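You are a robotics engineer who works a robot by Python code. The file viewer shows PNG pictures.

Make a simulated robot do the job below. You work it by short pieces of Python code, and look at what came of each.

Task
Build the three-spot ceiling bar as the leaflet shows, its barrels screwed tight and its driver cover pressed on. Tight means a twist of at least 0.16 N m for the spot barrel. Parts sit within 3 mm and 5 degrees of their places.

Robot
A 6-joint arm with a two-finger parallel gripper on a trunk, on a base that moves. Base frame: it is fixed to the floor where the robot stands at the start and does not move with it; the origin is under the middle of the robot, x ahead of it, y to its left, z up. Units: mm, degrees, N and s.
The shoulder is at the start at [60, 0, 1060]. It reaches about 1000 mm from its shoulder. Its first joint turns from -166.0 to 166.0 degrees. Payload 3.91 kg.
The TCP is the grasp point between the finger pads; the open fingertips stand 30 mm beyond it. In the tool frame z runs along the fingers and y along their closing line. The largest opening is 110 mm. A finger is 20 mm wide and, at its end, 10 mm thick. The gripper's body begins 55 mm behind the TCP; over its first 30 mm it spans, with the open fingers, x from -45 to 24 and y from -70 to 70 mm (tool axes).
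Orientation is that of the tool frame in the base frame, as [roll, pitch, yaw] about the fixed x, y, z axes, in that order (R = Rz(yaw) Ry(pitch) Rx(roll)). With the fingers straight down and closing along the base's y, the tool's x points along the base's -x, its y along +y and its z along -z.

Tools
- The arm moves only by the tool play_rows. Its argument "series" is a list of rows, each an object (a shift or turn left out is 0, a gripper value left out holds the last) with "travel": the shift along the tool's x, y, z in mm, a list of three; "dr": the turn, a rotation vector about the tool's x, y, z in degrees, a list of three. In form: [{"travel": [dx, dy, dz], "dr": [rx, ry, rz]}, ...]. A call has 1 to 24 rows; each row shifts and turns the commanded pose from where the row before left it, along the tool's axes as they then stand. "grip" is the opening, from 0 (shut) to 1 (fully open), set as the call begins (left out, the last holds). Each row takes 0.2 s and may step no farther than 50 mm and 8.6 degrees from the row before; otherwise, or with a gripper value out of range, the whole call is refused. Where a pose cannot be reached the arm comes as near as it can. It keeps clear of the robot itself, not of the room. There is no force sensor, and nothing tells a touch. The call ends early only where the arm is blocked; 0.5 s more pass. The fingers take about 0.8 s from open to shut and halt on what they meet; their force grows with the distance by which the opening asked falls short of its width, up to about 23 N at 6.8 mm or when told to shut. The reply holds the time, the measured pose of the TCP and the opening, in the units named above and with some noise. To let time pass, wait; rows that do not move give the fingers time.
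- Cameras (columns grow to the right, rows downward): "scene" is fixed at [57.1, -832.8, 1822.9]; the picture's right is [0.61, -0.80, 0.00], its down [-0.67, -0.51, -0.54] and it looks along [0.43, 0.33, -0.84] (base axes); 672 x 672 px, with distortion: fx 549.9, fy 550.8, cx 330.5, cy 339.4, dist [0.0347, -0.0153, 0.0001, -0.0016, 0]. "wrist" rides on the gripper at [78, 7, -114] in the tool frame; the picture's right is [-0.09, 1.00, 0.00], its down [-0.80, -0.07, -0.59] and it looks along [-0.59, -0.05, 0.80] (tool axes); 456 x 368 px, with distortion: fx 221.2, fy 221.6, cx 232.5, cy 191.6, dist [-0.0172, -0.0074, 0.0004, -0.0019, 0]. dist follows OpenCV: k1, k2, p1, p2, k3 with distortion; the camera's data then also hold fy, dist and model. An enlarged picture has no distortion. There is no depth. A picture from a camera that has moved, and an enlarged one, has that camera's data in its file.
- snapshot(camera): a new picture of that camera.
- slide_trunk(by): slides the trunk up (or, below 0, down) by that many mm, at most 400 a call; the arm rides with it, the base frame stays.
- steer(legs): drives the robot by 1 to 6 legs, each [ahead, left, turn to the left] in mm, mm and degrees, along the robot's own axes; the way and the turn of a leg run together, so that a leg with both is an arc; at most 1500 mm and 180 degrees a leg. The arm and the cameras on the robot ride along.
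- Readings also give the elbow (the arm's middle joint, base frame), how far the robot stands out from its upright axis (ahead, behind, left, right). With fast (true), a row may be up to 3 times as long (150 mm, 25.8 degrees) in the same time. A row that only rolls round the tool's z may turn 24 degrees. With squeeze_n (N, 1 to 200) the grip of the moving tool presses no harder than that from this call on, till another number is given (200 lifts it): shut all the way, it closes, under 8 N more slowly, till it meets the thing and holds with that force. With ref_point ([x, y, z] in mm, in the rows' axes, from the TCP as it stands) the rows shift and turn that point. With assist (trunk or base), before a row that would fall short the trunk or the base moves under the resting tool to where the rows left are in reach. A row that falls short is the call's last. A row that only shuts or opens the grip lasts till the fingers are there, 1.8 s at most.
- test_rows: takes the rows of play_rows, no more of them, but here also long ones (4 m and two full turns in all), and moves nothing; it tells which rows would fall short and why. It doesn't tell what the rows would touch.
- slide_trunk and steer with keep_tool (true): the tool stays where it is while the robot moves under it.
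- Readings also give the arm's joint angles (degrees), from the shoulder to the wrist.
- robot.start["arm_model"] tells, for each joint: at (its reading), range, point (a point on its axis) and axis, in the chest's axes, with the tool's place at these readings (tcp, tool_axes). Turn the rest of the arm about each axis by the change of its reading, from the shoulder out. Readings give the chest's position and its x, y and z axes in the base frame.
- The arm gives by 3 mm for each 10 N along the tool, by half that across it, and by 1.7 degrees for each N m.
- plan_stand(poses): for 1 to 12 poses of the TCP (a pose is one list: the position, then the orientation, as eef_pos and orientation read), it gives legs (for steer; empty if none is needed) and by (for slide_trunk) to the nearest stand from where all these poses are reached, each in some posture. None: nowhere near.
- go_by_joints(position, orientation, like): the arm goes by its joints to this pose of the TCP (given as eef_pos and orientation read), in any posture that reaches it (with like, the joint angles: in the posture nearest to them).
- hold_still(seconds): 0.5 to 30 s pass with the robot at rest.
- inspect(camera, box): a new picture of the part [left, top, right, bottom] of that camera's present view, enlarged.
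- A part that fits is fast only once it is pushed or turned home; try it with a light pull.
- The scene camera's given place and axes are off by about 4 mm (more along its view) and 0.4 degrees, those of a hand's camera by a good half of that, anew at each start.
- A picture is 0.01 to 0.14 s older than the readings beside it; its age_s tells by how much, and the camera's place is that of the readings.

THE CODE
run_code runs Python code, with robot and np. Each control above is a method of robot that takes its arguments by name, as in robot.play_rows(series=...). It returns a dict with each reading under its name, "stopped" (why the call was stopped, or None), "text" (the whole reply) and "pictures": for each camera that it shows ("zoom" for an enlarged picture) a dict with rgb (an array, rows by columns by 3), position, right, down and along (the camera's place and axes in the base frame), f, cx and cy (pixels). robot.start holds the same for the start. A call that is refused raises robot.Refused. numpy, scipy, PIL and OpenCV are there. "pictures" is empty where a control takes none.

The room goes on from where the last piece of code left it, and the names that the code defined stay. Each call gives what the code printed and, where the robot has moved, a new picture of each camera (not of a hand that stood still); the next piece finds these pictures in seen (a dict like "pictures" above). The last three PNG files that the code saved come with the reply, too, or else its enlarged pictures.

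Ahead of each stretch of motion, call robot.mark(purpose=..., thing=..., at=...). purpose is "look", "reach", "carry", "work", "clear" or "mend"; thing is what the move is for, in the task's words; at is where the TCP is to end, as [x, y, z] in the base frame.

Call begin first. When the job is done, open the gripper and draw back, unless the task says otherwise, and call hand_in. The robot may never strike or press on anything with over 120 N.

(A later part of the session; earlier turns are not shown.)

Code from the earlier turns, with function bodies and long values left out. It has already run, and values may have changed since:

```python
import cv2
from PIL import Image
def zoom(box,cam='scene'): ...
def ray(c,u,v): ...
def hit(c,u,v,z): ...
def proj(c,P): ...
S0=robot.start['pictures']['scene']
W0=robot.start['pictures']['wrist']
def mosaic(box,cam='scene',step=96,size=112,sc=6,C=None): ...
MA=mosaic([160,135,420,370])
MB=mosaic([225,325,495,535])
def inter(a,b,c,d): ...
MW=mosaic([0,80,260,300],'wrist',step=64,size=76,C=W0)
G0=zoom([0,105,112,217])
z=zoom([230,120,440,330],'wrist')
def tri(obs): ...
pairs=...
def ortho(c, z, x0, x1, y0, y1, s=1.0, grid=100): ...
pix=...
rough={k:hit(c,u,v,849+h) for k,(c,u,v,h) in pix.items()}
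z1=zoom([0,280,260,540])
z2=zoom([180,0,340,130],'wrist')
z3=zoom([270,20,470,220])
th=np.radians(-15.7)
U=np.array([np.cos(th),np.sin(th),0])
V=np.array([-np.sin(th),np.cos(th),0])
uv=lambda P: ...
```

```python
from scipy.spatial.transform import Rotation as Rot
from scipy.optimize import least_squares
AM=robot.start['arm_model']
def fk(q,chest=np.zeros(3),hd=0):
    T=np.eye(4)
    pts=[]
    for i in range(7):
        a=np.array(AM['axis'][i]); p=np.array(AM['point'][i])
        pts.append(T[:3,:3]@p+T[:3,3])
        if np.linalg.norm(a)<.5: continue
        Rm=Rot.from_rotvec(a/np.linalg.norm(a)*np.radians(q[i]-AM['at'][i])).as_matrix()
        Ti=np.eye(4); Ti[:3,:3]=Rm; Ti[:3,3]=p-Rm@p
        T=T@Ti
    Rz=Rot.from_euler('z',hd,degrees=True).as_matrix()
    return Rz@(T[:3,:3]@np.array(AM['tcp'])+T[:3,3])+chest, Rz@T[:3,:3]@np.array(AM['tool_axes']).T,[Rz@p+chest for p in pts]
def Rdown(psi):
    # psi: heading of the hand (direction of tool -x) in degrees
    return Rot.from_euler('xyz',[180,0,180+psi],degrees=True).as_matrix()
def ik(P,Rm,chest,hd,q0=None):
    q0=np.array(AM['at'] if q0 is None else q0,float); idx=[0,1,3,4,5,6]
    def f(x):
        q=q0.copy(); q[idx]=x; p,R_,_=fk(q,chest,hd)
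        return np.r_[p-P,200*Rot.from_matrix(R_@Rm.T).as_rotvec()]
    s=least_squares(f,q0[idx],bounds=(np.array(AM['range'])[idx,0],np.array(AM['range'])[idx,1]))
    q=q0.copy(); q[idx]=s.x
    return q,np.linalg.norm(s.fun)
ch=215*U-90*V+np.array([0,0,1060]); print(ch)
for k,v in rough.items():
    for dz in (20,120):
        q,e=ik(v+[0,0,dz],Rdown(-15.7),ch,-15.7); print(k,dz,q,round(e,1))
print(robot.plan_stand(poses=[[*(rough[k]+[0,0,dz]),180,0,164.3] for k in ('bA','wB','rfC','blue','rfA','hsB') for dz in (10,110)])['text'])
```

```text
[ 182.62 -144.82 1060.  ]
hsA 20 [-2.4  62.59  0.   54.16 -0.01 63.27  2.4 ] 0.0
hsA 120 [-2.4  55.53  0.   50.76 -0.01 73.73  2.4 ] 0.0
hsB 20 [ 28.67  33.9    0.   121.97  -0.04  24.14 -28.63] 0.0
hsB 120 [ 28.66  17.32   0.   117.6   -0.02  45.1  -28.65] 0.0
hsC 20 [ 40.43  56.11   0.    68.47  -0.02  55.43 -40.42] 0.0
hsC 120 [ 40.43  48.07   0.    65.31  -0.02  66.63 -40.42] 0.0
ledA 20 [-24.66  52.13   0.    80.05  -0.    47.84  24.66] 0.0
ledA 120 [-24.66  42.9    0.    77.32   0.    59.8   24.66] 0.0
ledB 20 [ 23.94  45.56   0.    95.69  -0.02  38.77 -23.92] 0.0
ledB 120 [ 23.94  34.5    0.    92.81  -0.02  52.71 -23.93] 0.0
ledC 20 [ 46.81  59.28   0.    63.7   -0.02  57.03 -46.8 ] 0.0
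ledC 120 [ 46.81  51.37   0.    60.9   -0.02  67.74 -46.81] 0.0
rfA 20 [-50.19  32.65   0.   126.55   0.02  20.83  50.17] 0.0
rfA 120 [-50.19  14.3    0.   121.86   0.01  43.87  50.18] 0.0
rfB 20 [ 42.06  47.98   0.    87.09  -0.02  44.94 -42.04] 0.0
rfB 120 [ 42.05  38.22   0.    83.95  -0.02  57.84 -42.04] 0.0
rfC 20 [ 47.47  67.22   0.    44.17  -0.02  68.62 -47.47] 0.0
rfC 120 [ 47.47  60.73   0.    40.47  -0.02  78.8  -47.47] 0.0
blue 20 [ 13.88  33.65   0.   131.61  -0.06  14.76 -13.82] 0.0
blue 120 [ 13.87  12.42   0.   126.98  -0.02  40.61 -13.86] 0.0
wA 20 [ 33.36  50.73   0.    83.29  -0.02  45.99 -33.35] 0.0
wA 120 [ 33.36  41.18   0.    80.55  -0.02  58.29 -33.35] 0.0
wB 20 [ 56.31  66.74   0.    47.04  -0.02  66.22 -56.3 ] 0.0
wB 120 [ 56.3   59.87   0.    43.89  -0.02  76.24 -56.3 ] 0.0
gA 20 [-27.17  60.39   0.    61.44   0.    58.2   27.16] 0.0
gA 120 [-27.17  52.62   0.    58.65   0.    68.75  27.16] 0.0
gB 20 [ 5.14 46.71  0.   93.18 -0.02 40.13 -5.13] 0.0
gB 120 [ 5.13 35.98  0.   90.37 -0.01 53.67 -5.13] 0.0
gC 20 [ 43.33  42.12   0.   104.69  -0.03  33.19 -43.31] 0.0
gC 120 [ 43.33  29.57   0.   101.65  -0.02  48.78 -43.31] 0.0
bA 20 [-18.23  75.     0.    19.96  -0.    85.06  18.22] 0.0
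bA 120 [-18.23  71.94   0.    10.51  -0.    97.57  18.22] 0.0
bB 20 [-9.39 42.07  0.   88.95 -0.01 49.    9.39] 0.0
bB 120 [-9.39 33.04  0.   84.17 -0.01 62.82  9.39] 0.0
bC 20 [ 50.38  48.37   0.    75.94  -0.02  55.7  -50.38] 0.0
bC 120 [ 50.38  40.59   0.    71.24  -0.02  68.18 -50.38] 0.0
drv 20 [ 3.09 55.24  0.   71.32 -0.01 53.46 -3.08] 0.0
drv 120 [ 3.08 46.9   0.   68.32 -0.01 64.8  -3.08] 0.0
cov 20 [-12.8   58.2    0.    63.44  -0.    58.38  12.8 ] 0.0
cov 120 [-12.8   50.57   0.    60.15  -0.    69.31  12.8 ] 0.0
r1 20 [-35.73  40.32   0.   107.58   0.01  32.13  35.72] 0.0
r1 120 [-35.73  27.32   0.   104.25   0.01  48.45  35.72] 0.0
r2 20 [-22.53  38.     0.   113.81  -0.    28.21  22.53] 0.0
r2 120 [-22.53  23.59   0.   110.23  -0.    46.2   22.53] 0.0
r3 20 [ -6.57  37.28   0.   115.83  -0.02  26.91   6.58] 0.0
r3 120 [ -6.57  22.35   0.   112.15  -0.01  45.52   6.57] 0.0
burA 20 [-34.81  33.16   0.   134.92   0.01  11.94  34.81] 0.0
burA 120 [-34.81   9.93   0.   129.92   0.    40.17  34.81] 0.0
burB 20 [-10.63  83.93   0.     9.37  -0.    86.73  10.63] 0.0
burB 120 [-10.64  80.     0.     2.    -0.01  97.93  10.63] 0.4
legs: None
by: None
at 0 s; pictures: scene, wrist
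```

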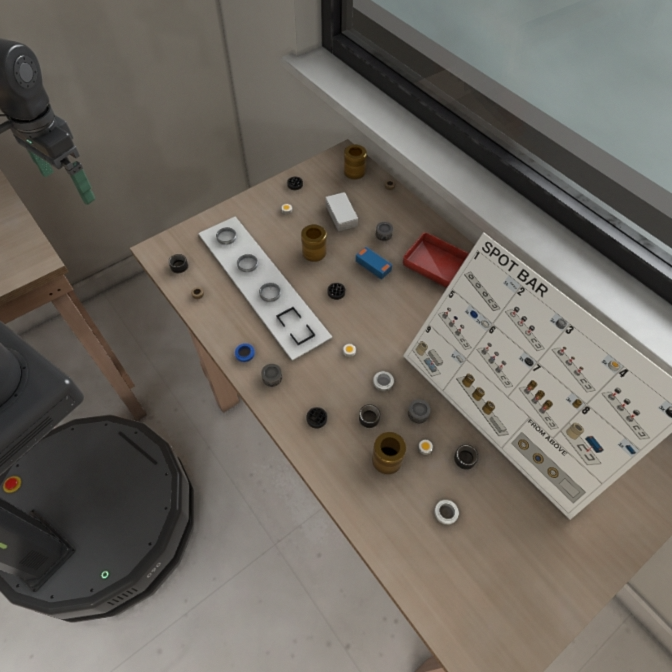

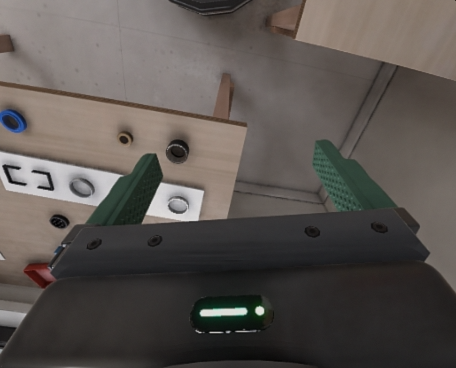

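```python
def ps(keys,dzs=(10,90)):
    r=robot.plan_stand(poses=[[*map(float,rough[k]+[0,0,dz]),180,0,164.3] for k in keys for dz in dzs])
    print(keys,r['legs'],r['by'])
ps(['bA']); ps(['bA','r1','r3']); ps(['hsA','r1','r3','hsC']); ps(['wB','rfC','r1','blue','rfA','hsB']); ps(['hsA','gA','wB','rfC','blue','rfA']); ps(['bA','wB','rfC'])
rs=[robot.snapshot(camera='wrist') for i in range(6)]
for r in rs: print({k:r[k] for k in r if k not in('pictures','text')}, r['pictures']['wrist']['position'], r['pictures']['wrist']['along']*100)
```

```text
['bA'] [[375.0, -300.0, 0.0]] -200.0
['bA', 'r1', 'r3'] [[375.0, -300.0, 0.0]] -200.0
['hsA', 'r1', 'r3', 'hsC'] [[225.0, -225.0, 0.0], [0.0, 0.0, -15.0]] -100.0
['wB', 'rfC', 'r1', 'blue', 'rfA', 'hsB'] [[75.0, -300.0, 0.0]] 0.0
['hsA', 'gA', 'wB', 'rfC', 'blue', 'rfA'] [[225.0, -375.0, 0.0]] -200.0
['bA', 'wB', 'rfC'] [[375.0, -300.0, 0.0]] -200.0
{'stopped': None, 'taken': ''} [ 328.8   57.1 1234.6] [ 59.26  -5.14 -80.39]
{'stopped': None, 'taken': ''} [ 328.8   57.1 1234.6] [ 59.26  -5.14 -80.39]
{'stopped': None, 'taken': ''} [ 328.8   57.1 1234.6] [ 59.26  -5.14 -80.39]
{'stopped': None, 'taken': ''} [ 328.8   57.1 1234.6] [ 59.26  -5.14 -80.39]
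{'stopped': None, 'taken': ''} [ 328.8   57.1 1234.6] [ 59.26  -5.14 -80.39]
{'stopped': None, 'taken': ''} [ 328.8   57.1 1234.6] [ 59.26  -5.14 -80.39]
at 0 s; pictures: scene, wrist
```

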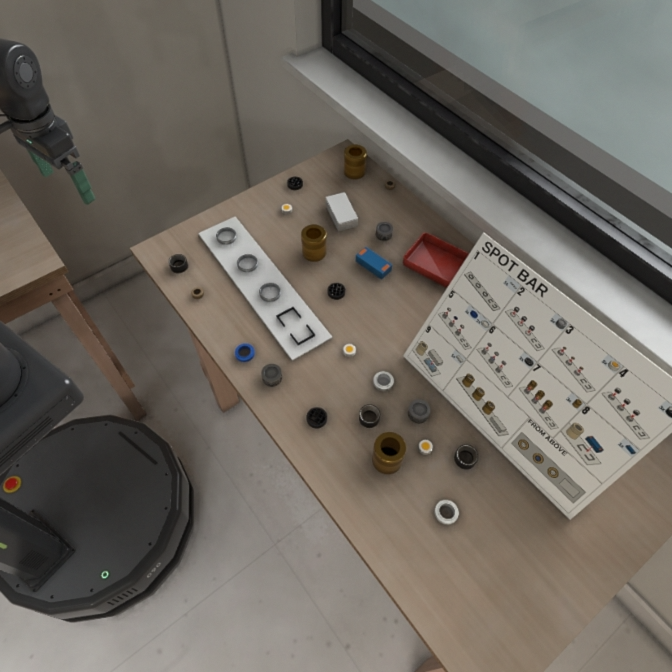

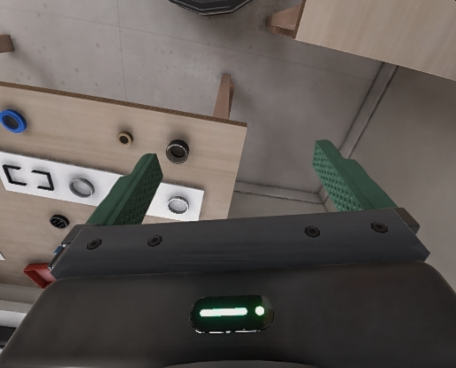

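```python
robot.mark(purpose='reach',thing='heat sink',at=[588,-207,1120])
r=robot.steer(legs=[[201.7,-119,-15.7]])
print(r['text'])
last=r
```

```text
clock: 2.1
eef_pos: [591.7, -203.3, 1121.1]
orientation: [180.0, 0.0, 164.4]
gripper_width: 110.5
joint angles: [-19.0, 9.3, 0.0, 99.9, 0.0, 70.7, 19.0]
elbow: [263.7, -157.9, 1492.3]
trunk travel left (down, up): [-475.0, 65.0]
robot x, y, heading: [187.4, -145.7, -15.5]
stands out: [453.0, 280.0, 280.0, 280.0]
chest position: [186.4, -143.5, 1059.2]
chest axes: [[0.9636, -0.2675, -0.0004], [0.2675, 0.9636, -0.0001], [0.0004, 0.0, 1.0]]
at 2 s; pictures: scene, wrist
```

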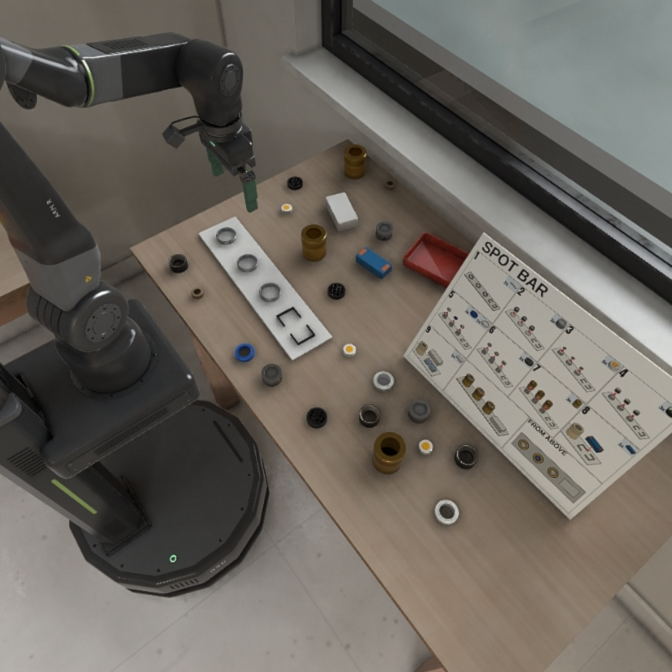

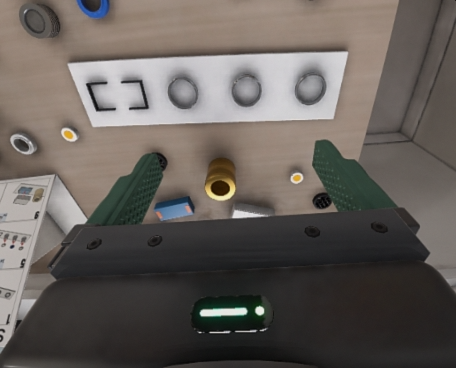

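```python
def cinfo(c): return {a:b for a,b in c.items() if a!='rgb'}
print(cinfo(seen['wrist'])); print(cinfo(r['pictures']['wrist']))
def mosaic2(box,cam='wrist',sc=6):
    # seamless-ish mosaic of 6x zooms, in undistorted pixel box
    C=W0 if cam=='wrist' else S0
    sx,sy=(76,61) if cam=='wrist' else (112,112)
    x0,y0,x1,y1=box
    Wd,Hd=int((x1-x0)*sc),int((y1-y0)*sc)
    uu,vv=np.meshgrid(np.arange(Wd),np.arange(Hd))
    xn=(uu/sc+x0-C['cx'])/C['f']; yn=(vv/sc+y0-C['cy'])/C['f']
    acc=np.zeros((Hd,Wd,3),np.float32); ws=np.zeros((Hd,Wd),np.float32)
    H,W=C['rgb'].shape[:2]
    nx=max(1,int(np.ceil((x1-x0+4-16)/(sx-16)))); ny=max(1,int(np.ceil((y1-y0+4-16)/(sy-16))))
    xs=np.linspace(x0-2,x1+2-sx,nx) if nx>1 else [(x0+x1-sx)/2]
    ys=np.linspace(y0-2,y1+2-sy,ny) if ny>1 else [(y0+y1-sy)/2]
    for xa in xs:
        for ya in ys:
            xa_=int(max(0,min(xa,W-sx))); ya_=int(max(0,min(ya,H-sy)))
            z=zoom([xa_,ya_,xa_+sx,ya_+sy],cam)
            mx=(xn*z['f']+z['cx']).astype(np.float32); my=(yn*z['f']+z['cy']).astype(np.float32)
            w=cv2.remap(z['rgb'],mx,my,cv2.INTER_CUBIC,borderMode=cv2.BORDER_REPLICATE).astype(np.float32)
            h_,w_=z['rgb'].shape[:2]
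            wt=np.clip(np.minimum(mx,w_-1-mx),0,80)*np.clip(np.minimum(my,h_-1-my),0,80)
            acc+=w*wt[...,None]; ws+=wt
    M=(acc/np.maximum(ws,1e-6)[...,None]).clip(0,255).astype(np.uint8)
    return dict(rgb=M,position=z['position'],right=z['right'],down=z['down'],along=z['along'],f=C['f']*sc,cx=(C['cx']-x0)*sc,cy=(C['cy']-y0)*sc)
import time
t=time.time()
W1=mosaic2([0,0,380,230]); print(time.time()-t,cinfo(W1))
Image.fromarray(W1['rgb']).save('W1.png')
G1=zoom([160,110,272,222]); Image.fromarray(G1['rgb']).save('G1.png')
R1=r
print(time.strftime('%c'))
```

```text
{'position': array([ 518. , -176.8, 1235.4]), 'right': array([ 0.35,  0.94, -0.  ]), 'down': array([ 0.75, -0.28,  0.59]), 'along': array([ 0.55, -0.21, -0.81]), 'f': 221.2, 'cx': 232.5, 'cy': 191.6, 'fy': 221.6, 'dist': array([-0.02, -0.01,  0.  , -0.  ,  0.  ]), 'model': 'radial', 'age_s': 0.043}
Traceback (most recent call last):
  File "code11", line 2, in <module>
    print(cinfo(seen['wrist'])); print(cinfo(r['pictures']['wrist']))
                                             ~~~~~~~~~~~~~^^^^^^^^^
KeyError: 'wrist'
at 2 s; pictures: none, as the robot has not moved
```

```python
def mosaic2(box,cam='wrist',sc=6):
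    C=W0 if cam=='wrist' else S0
    sx,sy=(76,61) if cam=='wrist' else (112,112)
    x0,y0,x1,y1=[int(b) for b in box]
    Wd,Hd=int((x1-x0)*sc),int((y1-y0)*sc)
    uu,vv=np.meshgrid(np.arange(Wd),np.arange(Hd))
    xn=(uu/sc+x0-C['cx'])/C['f']; yn=(vv/sc+y0-C['cy'])/C['f']
    acc=np.zeros((Hd,Wd,3),np.float32); ws=np.zeros((Hd,Wd),np.float32)
    H,W=C['rgb'].shape[:2]
    nx=max(1,int(np.ceil((x1-x0+4-16)/(sx-16)))); ny=max(1,int(np.ceil((y1-y0+4-16)/(sy-16))))
    xs=np.linspace(x0-2,x1+2-sx,nx) if nx>1 else [(x0+x1-sx)/2]
    ys=np.linspace(y0-2,y1+2-sy,ny) if ny>1 else [(y0+y1-sy)/2]
    for xa in xs:
        for ya in ys:
            xa_=int(max(0,min(xa,W-sx))); ya_=int(max(0,min(ya,H-sy)))
            z=zoom([xa_,ya_,xa_+sx,ya_+sy],cam)
            mx=(xn*z['f']+z['cx']).astype(np.float32); my=(yn*z['f']+z['cy']).astype(np.float32)
            w=cv2.remap(z['rgb'],mx,my,cv2.INTER_CUBIC,borderMode=cv2.BORDER_REPLICATE).astype(np.float32)
            h_,w_=z['rgb'].shape[:2]
            wt=np.clip(np.minimum(mx,w_-1-mx),0,80)*np.clip(np.minimum(my,h_-1-my),0,80)
            acc+=w*wt[...,None]; ws+=wt
    M=(acc/np.maximum(ws,1e-6)[...,None]).clip(0,255).astype(np.uint8)
    return dict(rgb=M,position=z['position'],right=z['right'],down=z['down'],along=z['along'],f=C['f']*sc,cx=(C['cx']-x0)*sc,cy=(C['cy']-y0)*sc)
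import time
t=time.time()
W1=mosaic2([0,0,380,230]); print(time.time()-t,cinfo(W1))
Image.fromarray(W1['rgb']).save('W1.png')
G1=zoom([160,110,272,222]); Image.fromarray(G1['rgb']).save('G1.png')
R1=r
def RT(r): return np.array(r['eef_pos'],float),Rot.from_euler('xyz',r['orientation'],degrees=True).as_matrix()
for rr,c in ((robot.start,W0),(R1,W1)):
    p,Rm=RT(rr); print(Rm.T@(c['position']-p),[Rm.T@c[k]*1000 for k in ('right','down','along')])
```

```text
36.75241494178772 {'position': array([ 518. , -176.8, 1235.4]), 'right': array([ 0.35,  0.94, -0.  ]), 'down': array([ 0.75, -0.28,  0.59]), 'along': array([ 0.55, -0.21, -0.81]), 'f': 1327.1999999999998, 'cx': 1395.0, 'cy': 1149.6}
[  78.1     6.9  -114.46] [array([-86.4 , 996.2 ,  -0.15]), array([-799.86,  -69.6 , -596.2 ]), array([-594.  ,  -51.4 ,  802.86])]
[  78.11    5.7  -114.3 ] [array([-86.69, 996.21,   1.4 ]), array([-802.84,  -69.04, -592.3 ]), array([-589.95,  -52.49,  805.7 ])]
at 2 s; pictures: G1.png
```

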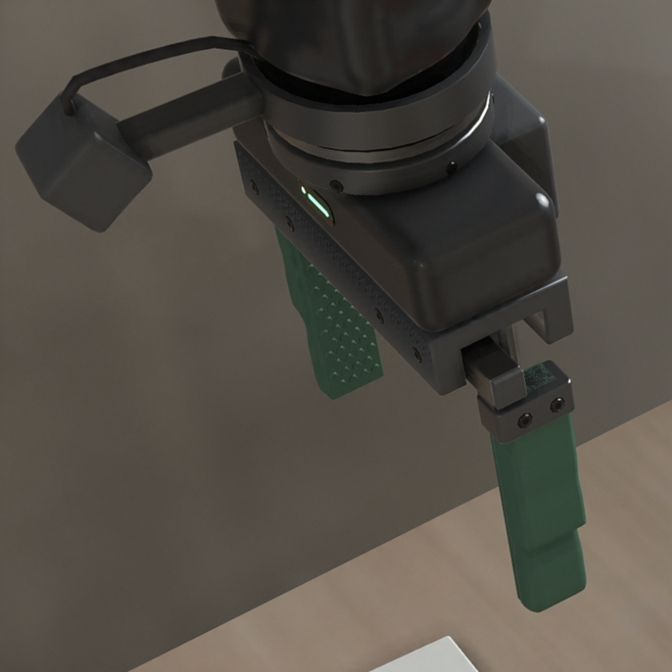

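View /workdir/runs/start0/W1.png

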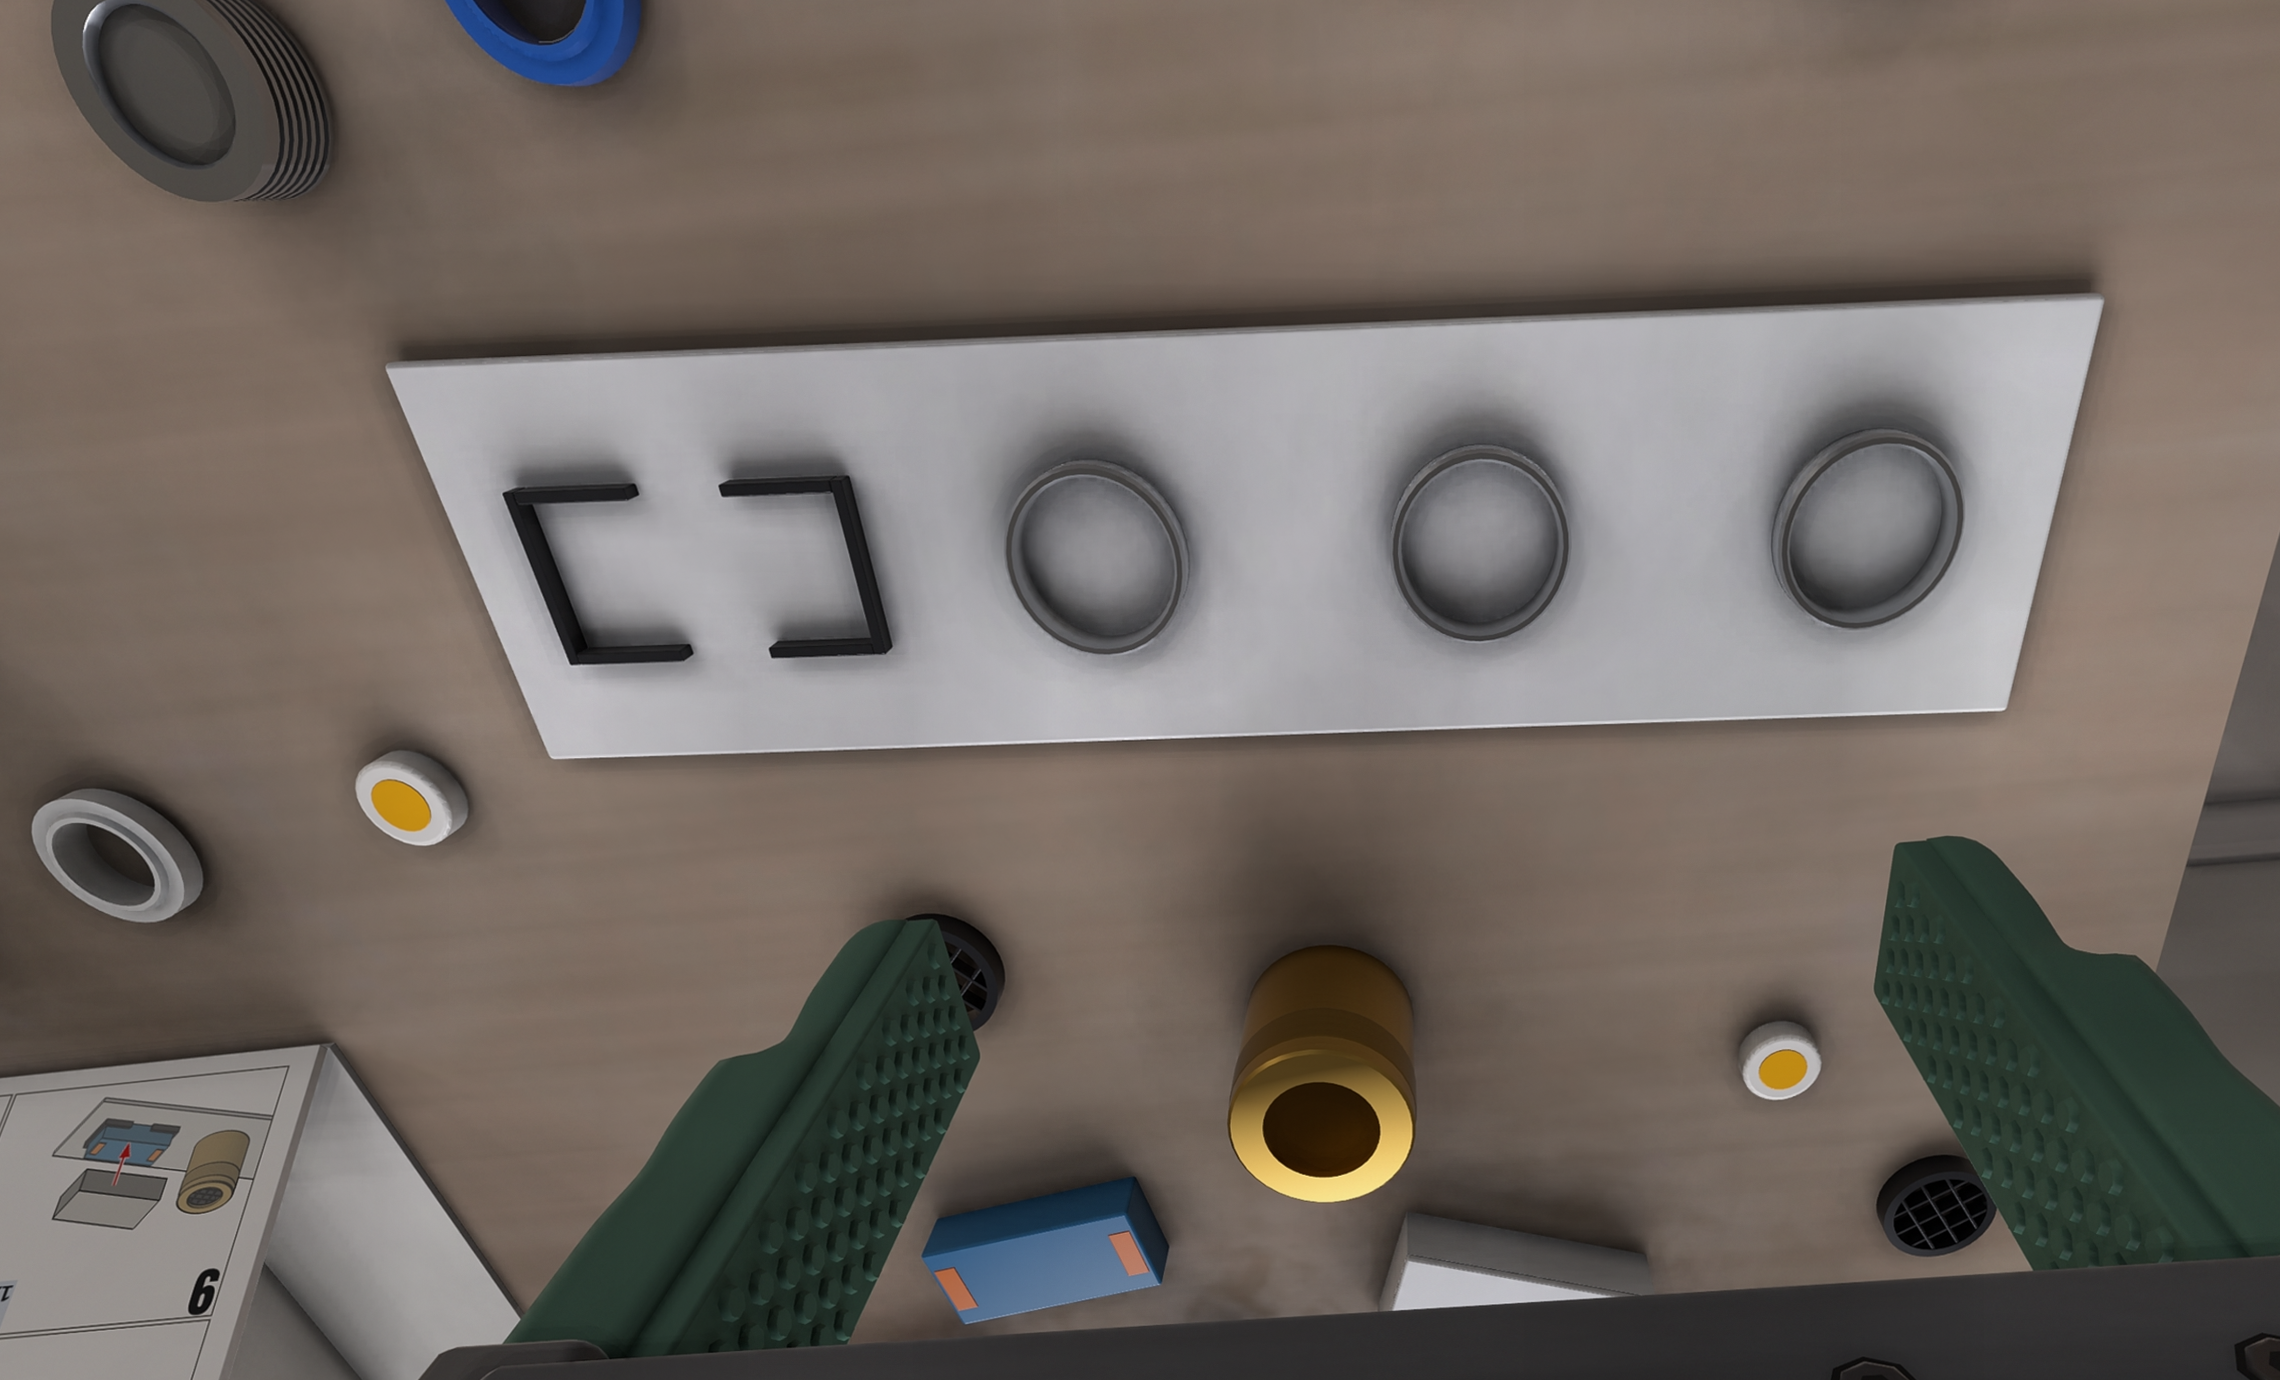

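```python
from scipy.ndimage import map_coordinates, gaussian_filter1d
def sample(c,P):
    uvp=proj(c,P).astype(np.float32)
    im=cv2.remap(c['rgb'],uvp[...,0],uvp[...,1],cv2.INTER_LINEAR,borderMode=cv2.BORDER_CONSTANT).astype(np.float32)
    H,W=c['rgb'].shape[:2]
    ok=(uvp[...,0]>1)&(uvp[...,0]<W-2)&(uvp[...,1]>1)&(uvp[...,1]<H-2)
    return im,ok
def fitc(c,C,r,w=1.5,ang=None,pol=0,fixr=False,search=0,n=120,sig=0.15,rs=0):
    """fit horizontal circle near centre C, radius r. pol: +1 brighter outside, -1 darker outside. ang=(a0,a1) deg list"""
    C=np.array(C,float)
    if ang is None: a=np.linspace(0,2*np.pi,n,endpoint=False)
    else:
        ang=np.array(ang,float).reshape(-1,2); tot=(ang[:,1]-ang[:,0]).sum()
        a=np.radians(np.concatenate([np.linspace(a0,a1,max(4,int(n*(a1-a0)/tot))) for a0,a1 in ang]))
    e=np.stack([np.cos(a),np.sin(a),0*a],-1)
    def grad(C,r,w):
        t=np.arange(-w-0.6,w+0.6,0.05)
        im,ok=sample(c,C+e[:,None,:]*(r+t)[None,:,None])
        g=gaussian_filter1d(im,sig/0.05,axis=1,order=1)
        m=np.linalg.norm(g,axis=2)
        if pol: m=np.where(g.sum(2)*pol>0,m,0)
        m[~ok.all(1)]=0
        return t[12:-12],m[:,12:-12]
    if search:
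        t,m=grad(C,r,search*1.5+rs+0.3); m=np.sqrt(m); best=(-1,)
        ds=np.arange(-search,search+.01,0.15)
        DX,DY=np.meshgrid(ds,ds); off=DX.ravel()[:,None]*e[:,0]+DY.ravel()[:,None]*e[:,1]
        for dr in np.arange(-rs,rs+.01,0.15):
            idx=np.clip(((off+dr-t[0])/0.05).round().astype(int),0,len(t)-1)
            s=m[np.arange(len(a))[None,:],idx].sum(1); i=s.argmax()
            if s[i]>best[0]: best=(s[i],DX.ravel()[i],DY.ravel()[i],dr)
        C=C+[best[1],best[2],0]; r=r+best[3]; w=min(w,0.5)
    for ww in (w,min(w,0.6),min(w,0.35)):
        t,m=grad(C,r,ww); i=m.argmax(1); mm=m.max(1)
        good=(i>0)&(i<len(t)-1)&(mm>0.15*np.median(mm[mm>0]) if (mm>0).any() else False)
        if good.sum()<8: return None
        pts=(C+e*(r+t[i])[:,None])[good]
        f=(lambda x:np.hypot(pts[:,0]-x[0],pts[:,1]-x[1])-(r if fixr else x[2]))
        s=least_squares(f,[C[0],C[1],r],loss='cauchy',f_scale=0.1)
        C=np.array([s.x[0],s.x[1],C[2]]); r=r if fixr else s.x[2]
    res=s.fun
    return dict(C=C,r=r,inl=float((abs(res)<0.2).sum()/len(a)),rms=float(np.median(abs(res))),pts=pts,uv=proj(c,C),cam=c)
def circ(C,r,n=90):
    a=np.linspace(0,2*np.pi,n); return np.array(C)+r*np.stack([np.cos(a),np.sin(a),0*a],-1)
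def crop(c,C,half,curves=(),size=400,label=''):
    p=proj(c,C); d=(np.array(C)-c['position'])@c['along']; h=half*c['f']/d; s=size/(2*h)
    Mx=np.array([[s,0,size/2-s*p[0]],[0,s,size/2-s*p[1]]])
    im=cv2.warpAffine(c['rgb'],Mx,(size,size),flags=cv2.INTER_CUBIC)
    cols=[(0,255,0),(255,0,255),(0,255,255),(255,255,0),(255,0,0)]
    for k,cu in enumerate(curves):
        q=(proj(c,cu)-p)*s+size/2
        for x,y in q: cv2.circle(im,(int(x*16),int(y*16)),12,cols[k%5],-1,cv2.LINE_AA,4)
    cv2.putText(im,label,(4,16),0,0.55,(255,255,0),1)
    return im
def sheet(ims,name,cols=4):
    while len(ims)%cols: ims=ims+[np.zeros_like(ims[0])]
    Image.fromarray(np.vstack([np.hstack(ims[i:i+cols]) for i in range(0,len(ims),cols)])).save(name)
# first pass: hand-picked points
OBS=[]  # (view, landmark, u, v, sigma_px)
def add(view,d,s=1.5):
    for k,(u,v) in d.items(): OBS.append((view,k,u,v,s))
VIEWS={'MA':MA,'MB':MB,'MW':MW,'W1':W1}
ims=[]
def acirc(view,name,u,v,z,r,**kw):
    c=VIEWS[view]; f=fitc(c,hit(c,u,v,z),r,**kw)
    print(view,name,f['C'],round(f['r'],2),f['inl'],round(f['rms'],3))
    ims.append(crop(c,f['C'],max(r*1.5,16),[circ(f['C'],f['r'],40)],300,view+' '+name)); 
    OBS.append((view,name,*f['uv'],0.5)); return f
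for v_,n_,u_,w_ in [('MA','ledA',759,437),('MA','ledB',1135,1283),('MB','ledC',1203,723),('W1','ledA',1783,1069),('W1','ledB',401,805),('MA','burA',225,940),('MW','burA',741,358),('MA','burB',1379,293)]:
    acirc(v_,n_,u_,w_,860,7.7,search=1,rs=1)
for v_,n_,u_,w_ in [('MA','r1',399,600),('MA','r2',526,761),('MA','r3',661,936),('W1','r1',1873,532),('W1','r2',1480,547),('W1','r3',1095,560),('MW','r1',1066,759),('MW','r3',479,654)]:
    acirc(v_,n_,u_,w_,864,23.2,search=1.5,rs=1,pol=0)
for v_,n_,u_,w_ in [('MA','bB',922,591),('W1','bB',1322,1129),('MA','bA',1173,105),('MB','bC',991,727)]:
    acirc(v_,n_,u_,w_,914,17.5,search=1.5,rs=1.5)
sheet(ims,'s.png',5)
```

```text
MA ledA [ 785.59 -140.83  860.  ] 8.03 0.8833333333333333 0.098
MA ledB [ 551.36 -504.05  860.  ] 8.0 1.0 0.052
MB ledC [ 467.7  -740.48  860.  ] 7.96 1.0 0.025
W1 ledA [ 790.34 -140.55  860.  ] 8.0 0.9833333333333333 0.06
W1 ledB [ 555.2 -504.7  860. ] 8.07 1.0 0.054
MA burA [ 467.85 -150.96  860.  ] 8.0 0.9666666666666667 0.053
MW burA [ 472.6  -151.73  860.  ] 7.93 0.95 0.054
MA burB [1010.44 -294.67  860.  ] 7.98 0.975 0.052
MA r1 [628.01 -88.14 864.  ] 22.69 0.7833333333333333 0.053
MA r2 [ 596.09 -183.29  864.  ] 22.73 0.9083333333333333 0.054
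MA r3 [ 564.11 -278.47  864.  ] 22.72 0.9916666666666667 0.049
W1 r1 [631.96 -88.27 864.  ] 22.93 1.0 0.048
W1 r2 [ 599.63 -184.28  864.  ] 22.86 1.0 0.045
W1 r3 [ 567.34 -280.21  864.  ] 22.85 1.0 0.044
MW r1 [633.33 -89.7  864.  ] 22.08 0.5333333333333333 0.064
MW r3 [ 568.22 -281.71  864.  ] 22.31 0.44166666666666665 0.115
MA bB [ 719.82 -279.34  914.  ] 17.41 0.9916666666666667 0.048
W1 bB [ 724.74 -278.37  914.  ] 17.43 1.0 0.045
MA bA [ 999.44 -192.25  914.  ] 17.4 0.95 0.051
MB bC [ 406.45 -697.05  914.  ] 17.39 1.0 0.004
at 2 s; pictures: s.png
```

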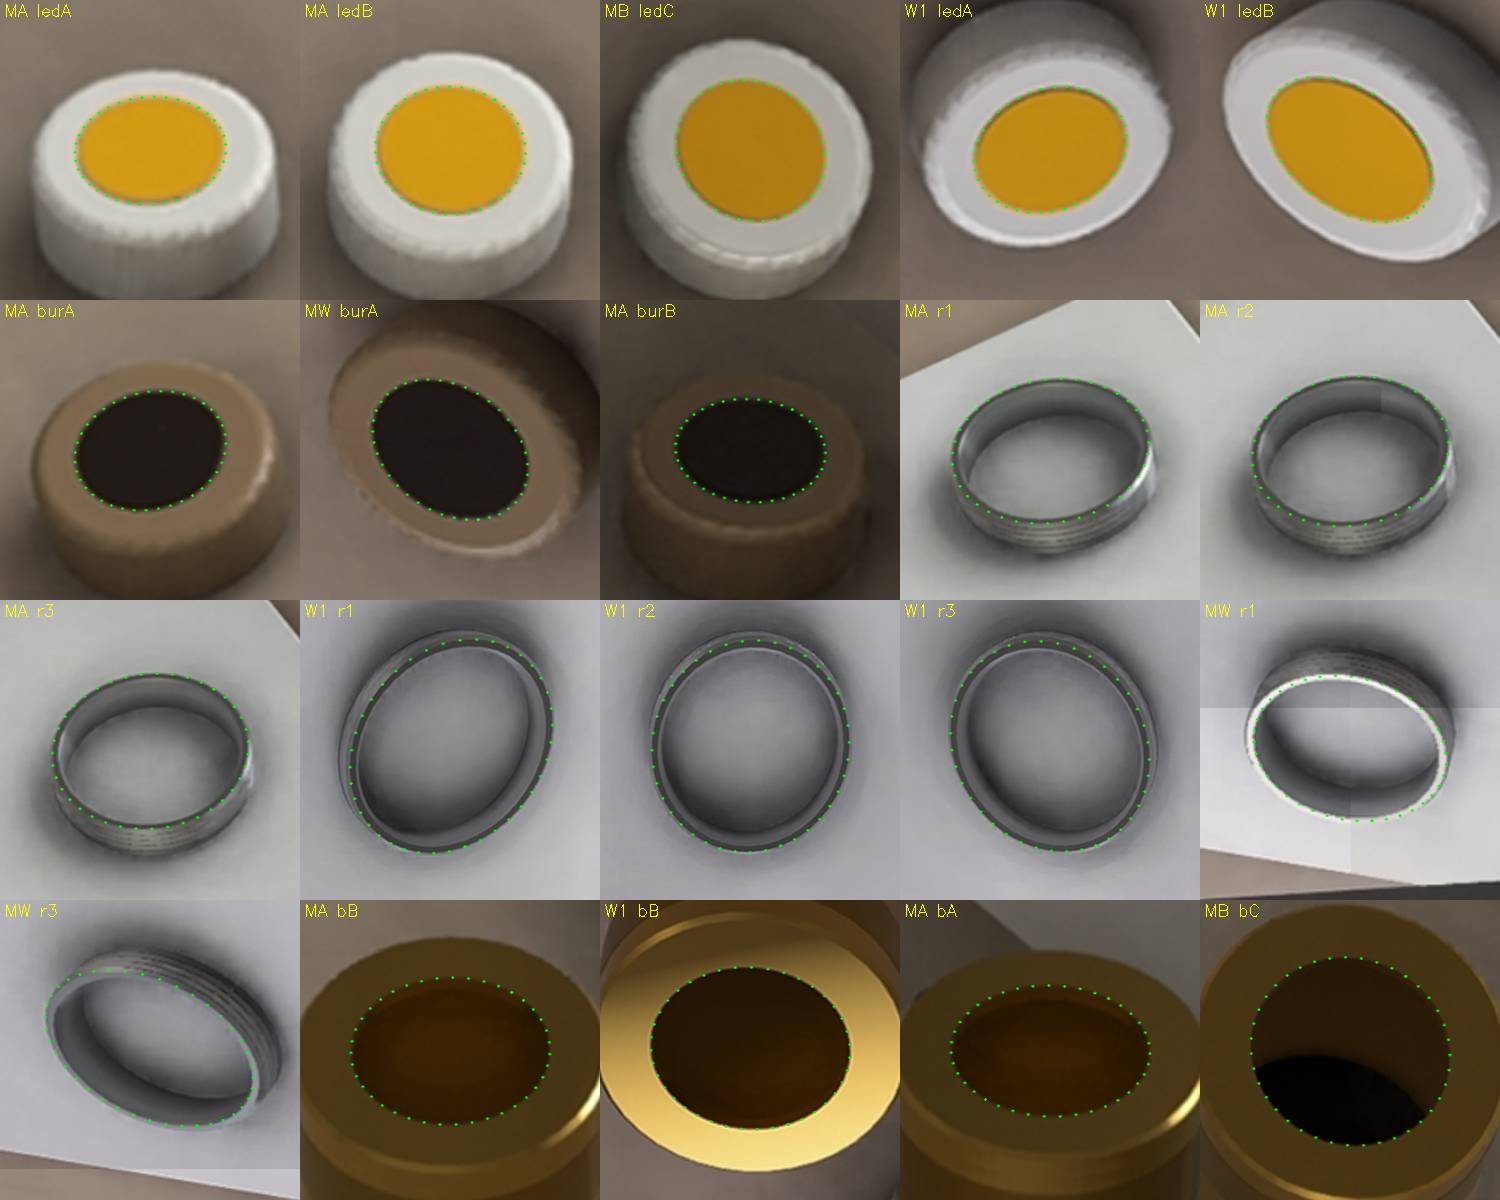

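```python
OBS=[o for o in OBS if not(o[0]=='MW' and o[1] in('r1','r3'))]
def prof(c,C,z,rmax=32,ang=None):
    pass
# enlarged crops of each part from the scene camera with mm grid
ims=[]
for k in ['hsB','hsC','rfB','rfC','blue','wA','wB','gC','ledC','hsA','gB','rfA']:
    c=pix[k][0]; ims.append(crop(c,rough[k]-[0,0,6],30,[],450,k))
sheet(ims,'s.png',4)
ims=[crop(W1,hit(W1,190,90,866),32,[],600),crop(W1,hit(W1,115,858,858),28,[],600),crop(W1,hit(W1,1480,547,864),28,[],600),crop(MW,hit(MW,1064,430,864),28,[],600),crop(MW,hit(MW,60,240,858),28,[],600),crop(MW,hit(MW,345,852,858),28,[],600)]
sheet(ims,'s2.png',3)
```

```text
at 2 s; pictures: s.png, s2.png
```

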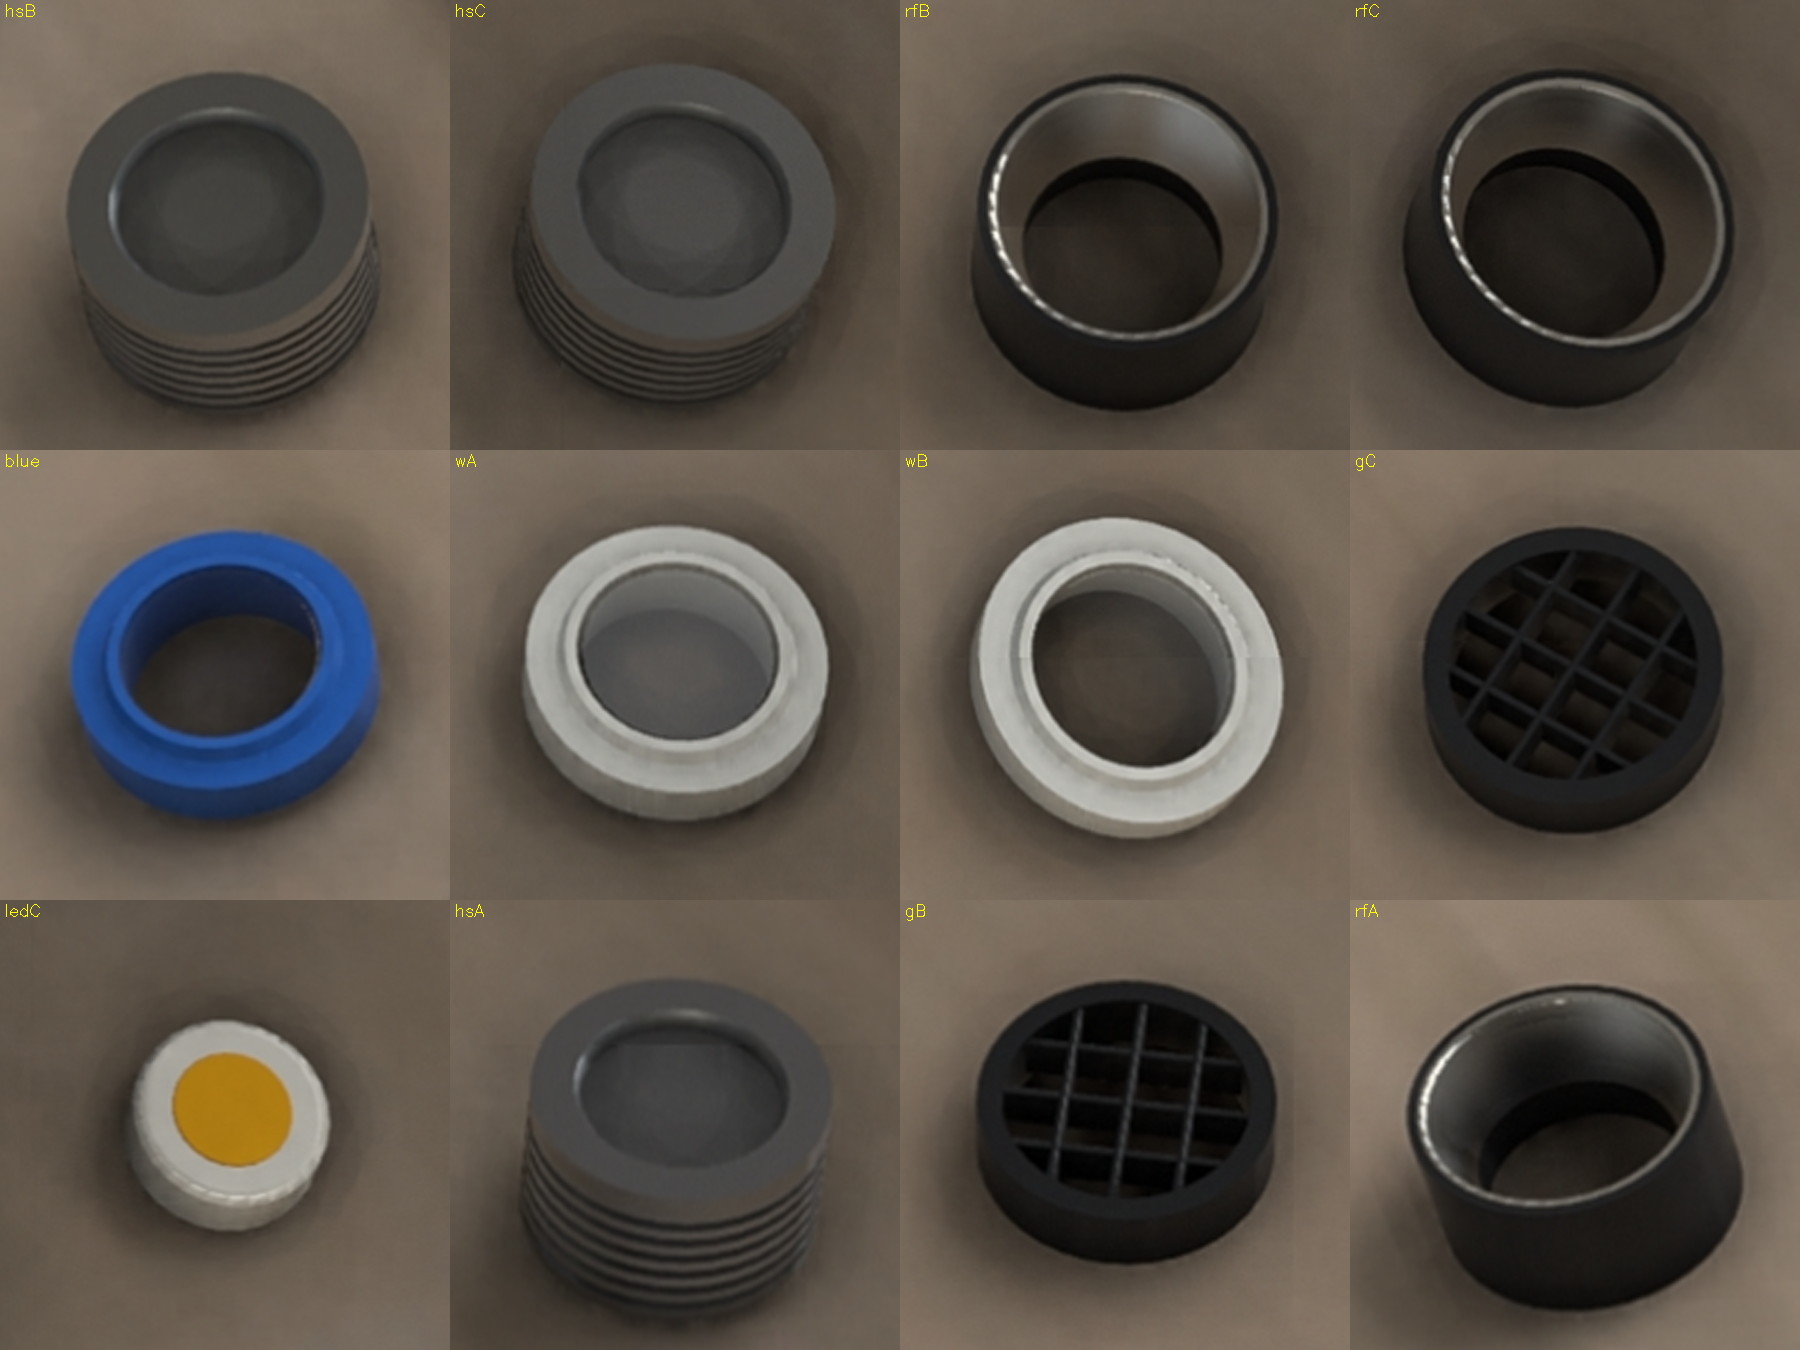

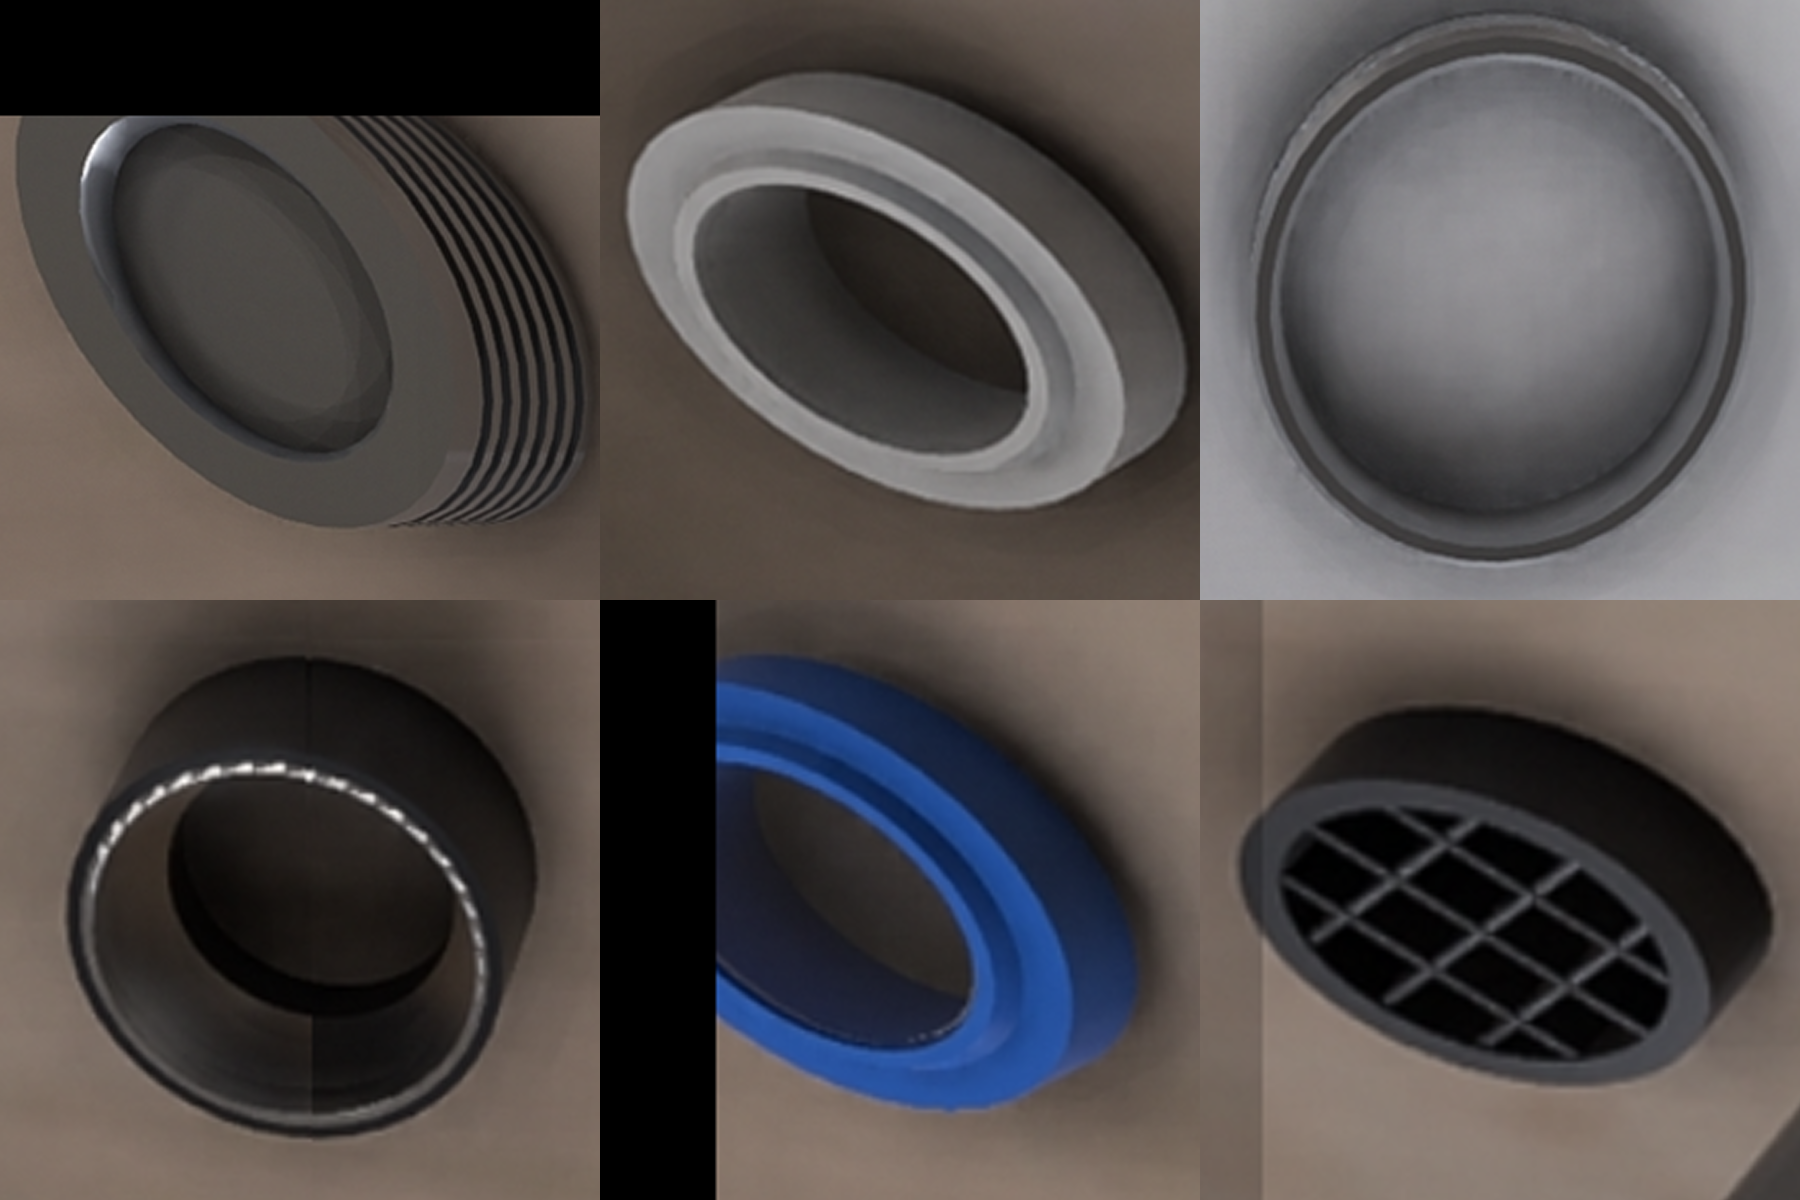

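```python
def viewang(c,C):
    d=np.array(C)-c['position']; return np.degrees(np.arctan2(d[1],d[0]))
def footz(c,C,r,z0,z1,half=55):
    # height of the foot circle (same axis) by edge strength on the near side
    a=np.radians(viewang(c,C)+180+np.linspace(-half,half,60)); zs=np.arange(z0,z1,0.05)
    P=np.stack([C[0]+r*np.cos(a)[:,None]+0*zs,C[1]+r*np.sin(a)[:,None]+0*zs,zs+0*a[:,None]],-1)
    im,ok=sample(c,P); g=np.linalg.norm(gaussian_filter1d(im.mean(0),3,axis=0,order=1),axis=1)
    from scipy.signal import find_peaks
    pk,_=find_peaks(g); pk=pk[np.argsort(-g[pk])[:3]]
    return [(round(float(C[2]-zs[i]),2),round(float(g[i]),2)) for i in pk]
ims=[]; SC={}
spec={'hs':(20,872,22),'rf':(20,869,20),'g':(16.5,859,10),'w':(13.2,860,11),'blue':(13.2,860,11),'b':(17.4,914,66),'led':(8,860,11)}
def cls(k): return 'blue' if k=='blue' else k[:-1]
for k in ['hsA','hsB','hsC','rfA','rfB','rfC','gA','gB','gC','blue','wA','wB','bA','bB','bC','ledA','ledB','ledC']:
    c,u,v,_=pix[k]; r0,z0,h=spec[cls(k)]; C=hit(c,u,v,z0); va=viewang(c,C)
    ang=(va-110,va+110) if cls(k) in('hs','rf') else None
    f=fitc(c,C,r0,search=1.5,rs=0.5,ang=ang)
    ro={'b':28,'led':13}.get(cls(k),20)
    ft=footz(c,f['C'],ro,z0-h-5,z0-h+5); SC[k]=f
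    print(k,f['C'],round(f['r'],2),round(f['inl'],2),ft)
    ims.append(crop(c,f['C']-[0,0,h/2],max(ro*1.4,h*.75),[circ(f['C'],f['r'],40),circ(f['C'],ro,40),circ(f['C']-[0,0,ft[0][0]],ro,40)],300,k))
sheet(ims,'s.png',6)
```

```text
hsA [ 865.19 -376.08  872.  ] 20.01 0.94 [(18.05, 1.5), (19.55, 1.43), (21.0, 0.61)]
hsB [ 408.25 -417.41  872.  ] 19.96 0.93 [(19.3, 1.73), (17.8, 1.67), (20.85, 0.85)]
hsC [ 519.06 -693.25  872.  ] 20.04 0.97 [(19.45, 1.16), (17.95, 1.07), (21.1, 0.61)]
rfA [499.74 -60.36 869.  ] 19.98 0.93 [(19.75, 4.08), (22.7, 0.43), (24.55, 0.39)]
rfB [ 454.1  -623.12  869.  ] 19.95 1.0 [(19.85, 2.13), (16.25, 0.17), (17.15, 0.16)]
rfC [ 495.02 -810.65  869.  ] 19.28 0.68 [(19.55, 1.09), (24.6, 0.12), (24.15, 0.12)]
gA [869.32 -99.2  859.  ] 16.48 0.86 [(9.9, 4.29), (12.65, 0.45), (13.45, 0.4)]
gB [ 658.29 -390.28  859.  ] 16.53 0.88 [(9.9, 3.69), (13.3, 0.28), (12.9, 0.28)]
gC [ 392.35 -543.78  859.  ] 16.56 0.93 [(9.9, 2.36), (6.65, 0.19), (7.5, 0.19)]
blue [ 416.78 -336.21  860.  ] 13.44 0.95 [(10.0, 0.89), (13.35, 0.55), (6.45, 0.16)]
wA [ 535.32 -600.46  860.  ] 13.45 1.0 [(10.0, 2.32), (13.55, 0.33), (13.05, 0.31)]
wB [ 389.34 -832.65  860.  ] 13.44 1.0 [(10.05, 2.26), (6.75, 0.22), (15.0, 0.19)]
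bA [ 999.44 -192.25  914.  ] 17.4 0.95 [(63.85, 2.12), (62.5, 0.29), (61.6, 0.26)]
bB [ 719.82 -279.34  914.  ] 17.41 0.99 [(63.75, 1.88), (62.15, 0.33), (67.1, 0.26)]
bC [ 406.45 -697.05  914.  ] 17.39 1.0 [(63.7, 1.15), (61.35, 0.26), (67.7, 0.11)]
ledA [ 785.58 -140.83  860.  ] 8.03 0.88 [(9.8, 2.21), (12.5, 0.75), (15.6, 0.42)]
ledB [ 551.43 -503.95  860.  ] 7.98 1.0 [(9.75, 1.95), (13.3, 0.45), (12.15, 0.4)]
ledC [ 467.71 -740.47  860.  ] 7.96 1.0 [(9.85, 1.75), (6.55, 0.25), (11.85, 0.24)]
at 2 s; pictures: s.png
```

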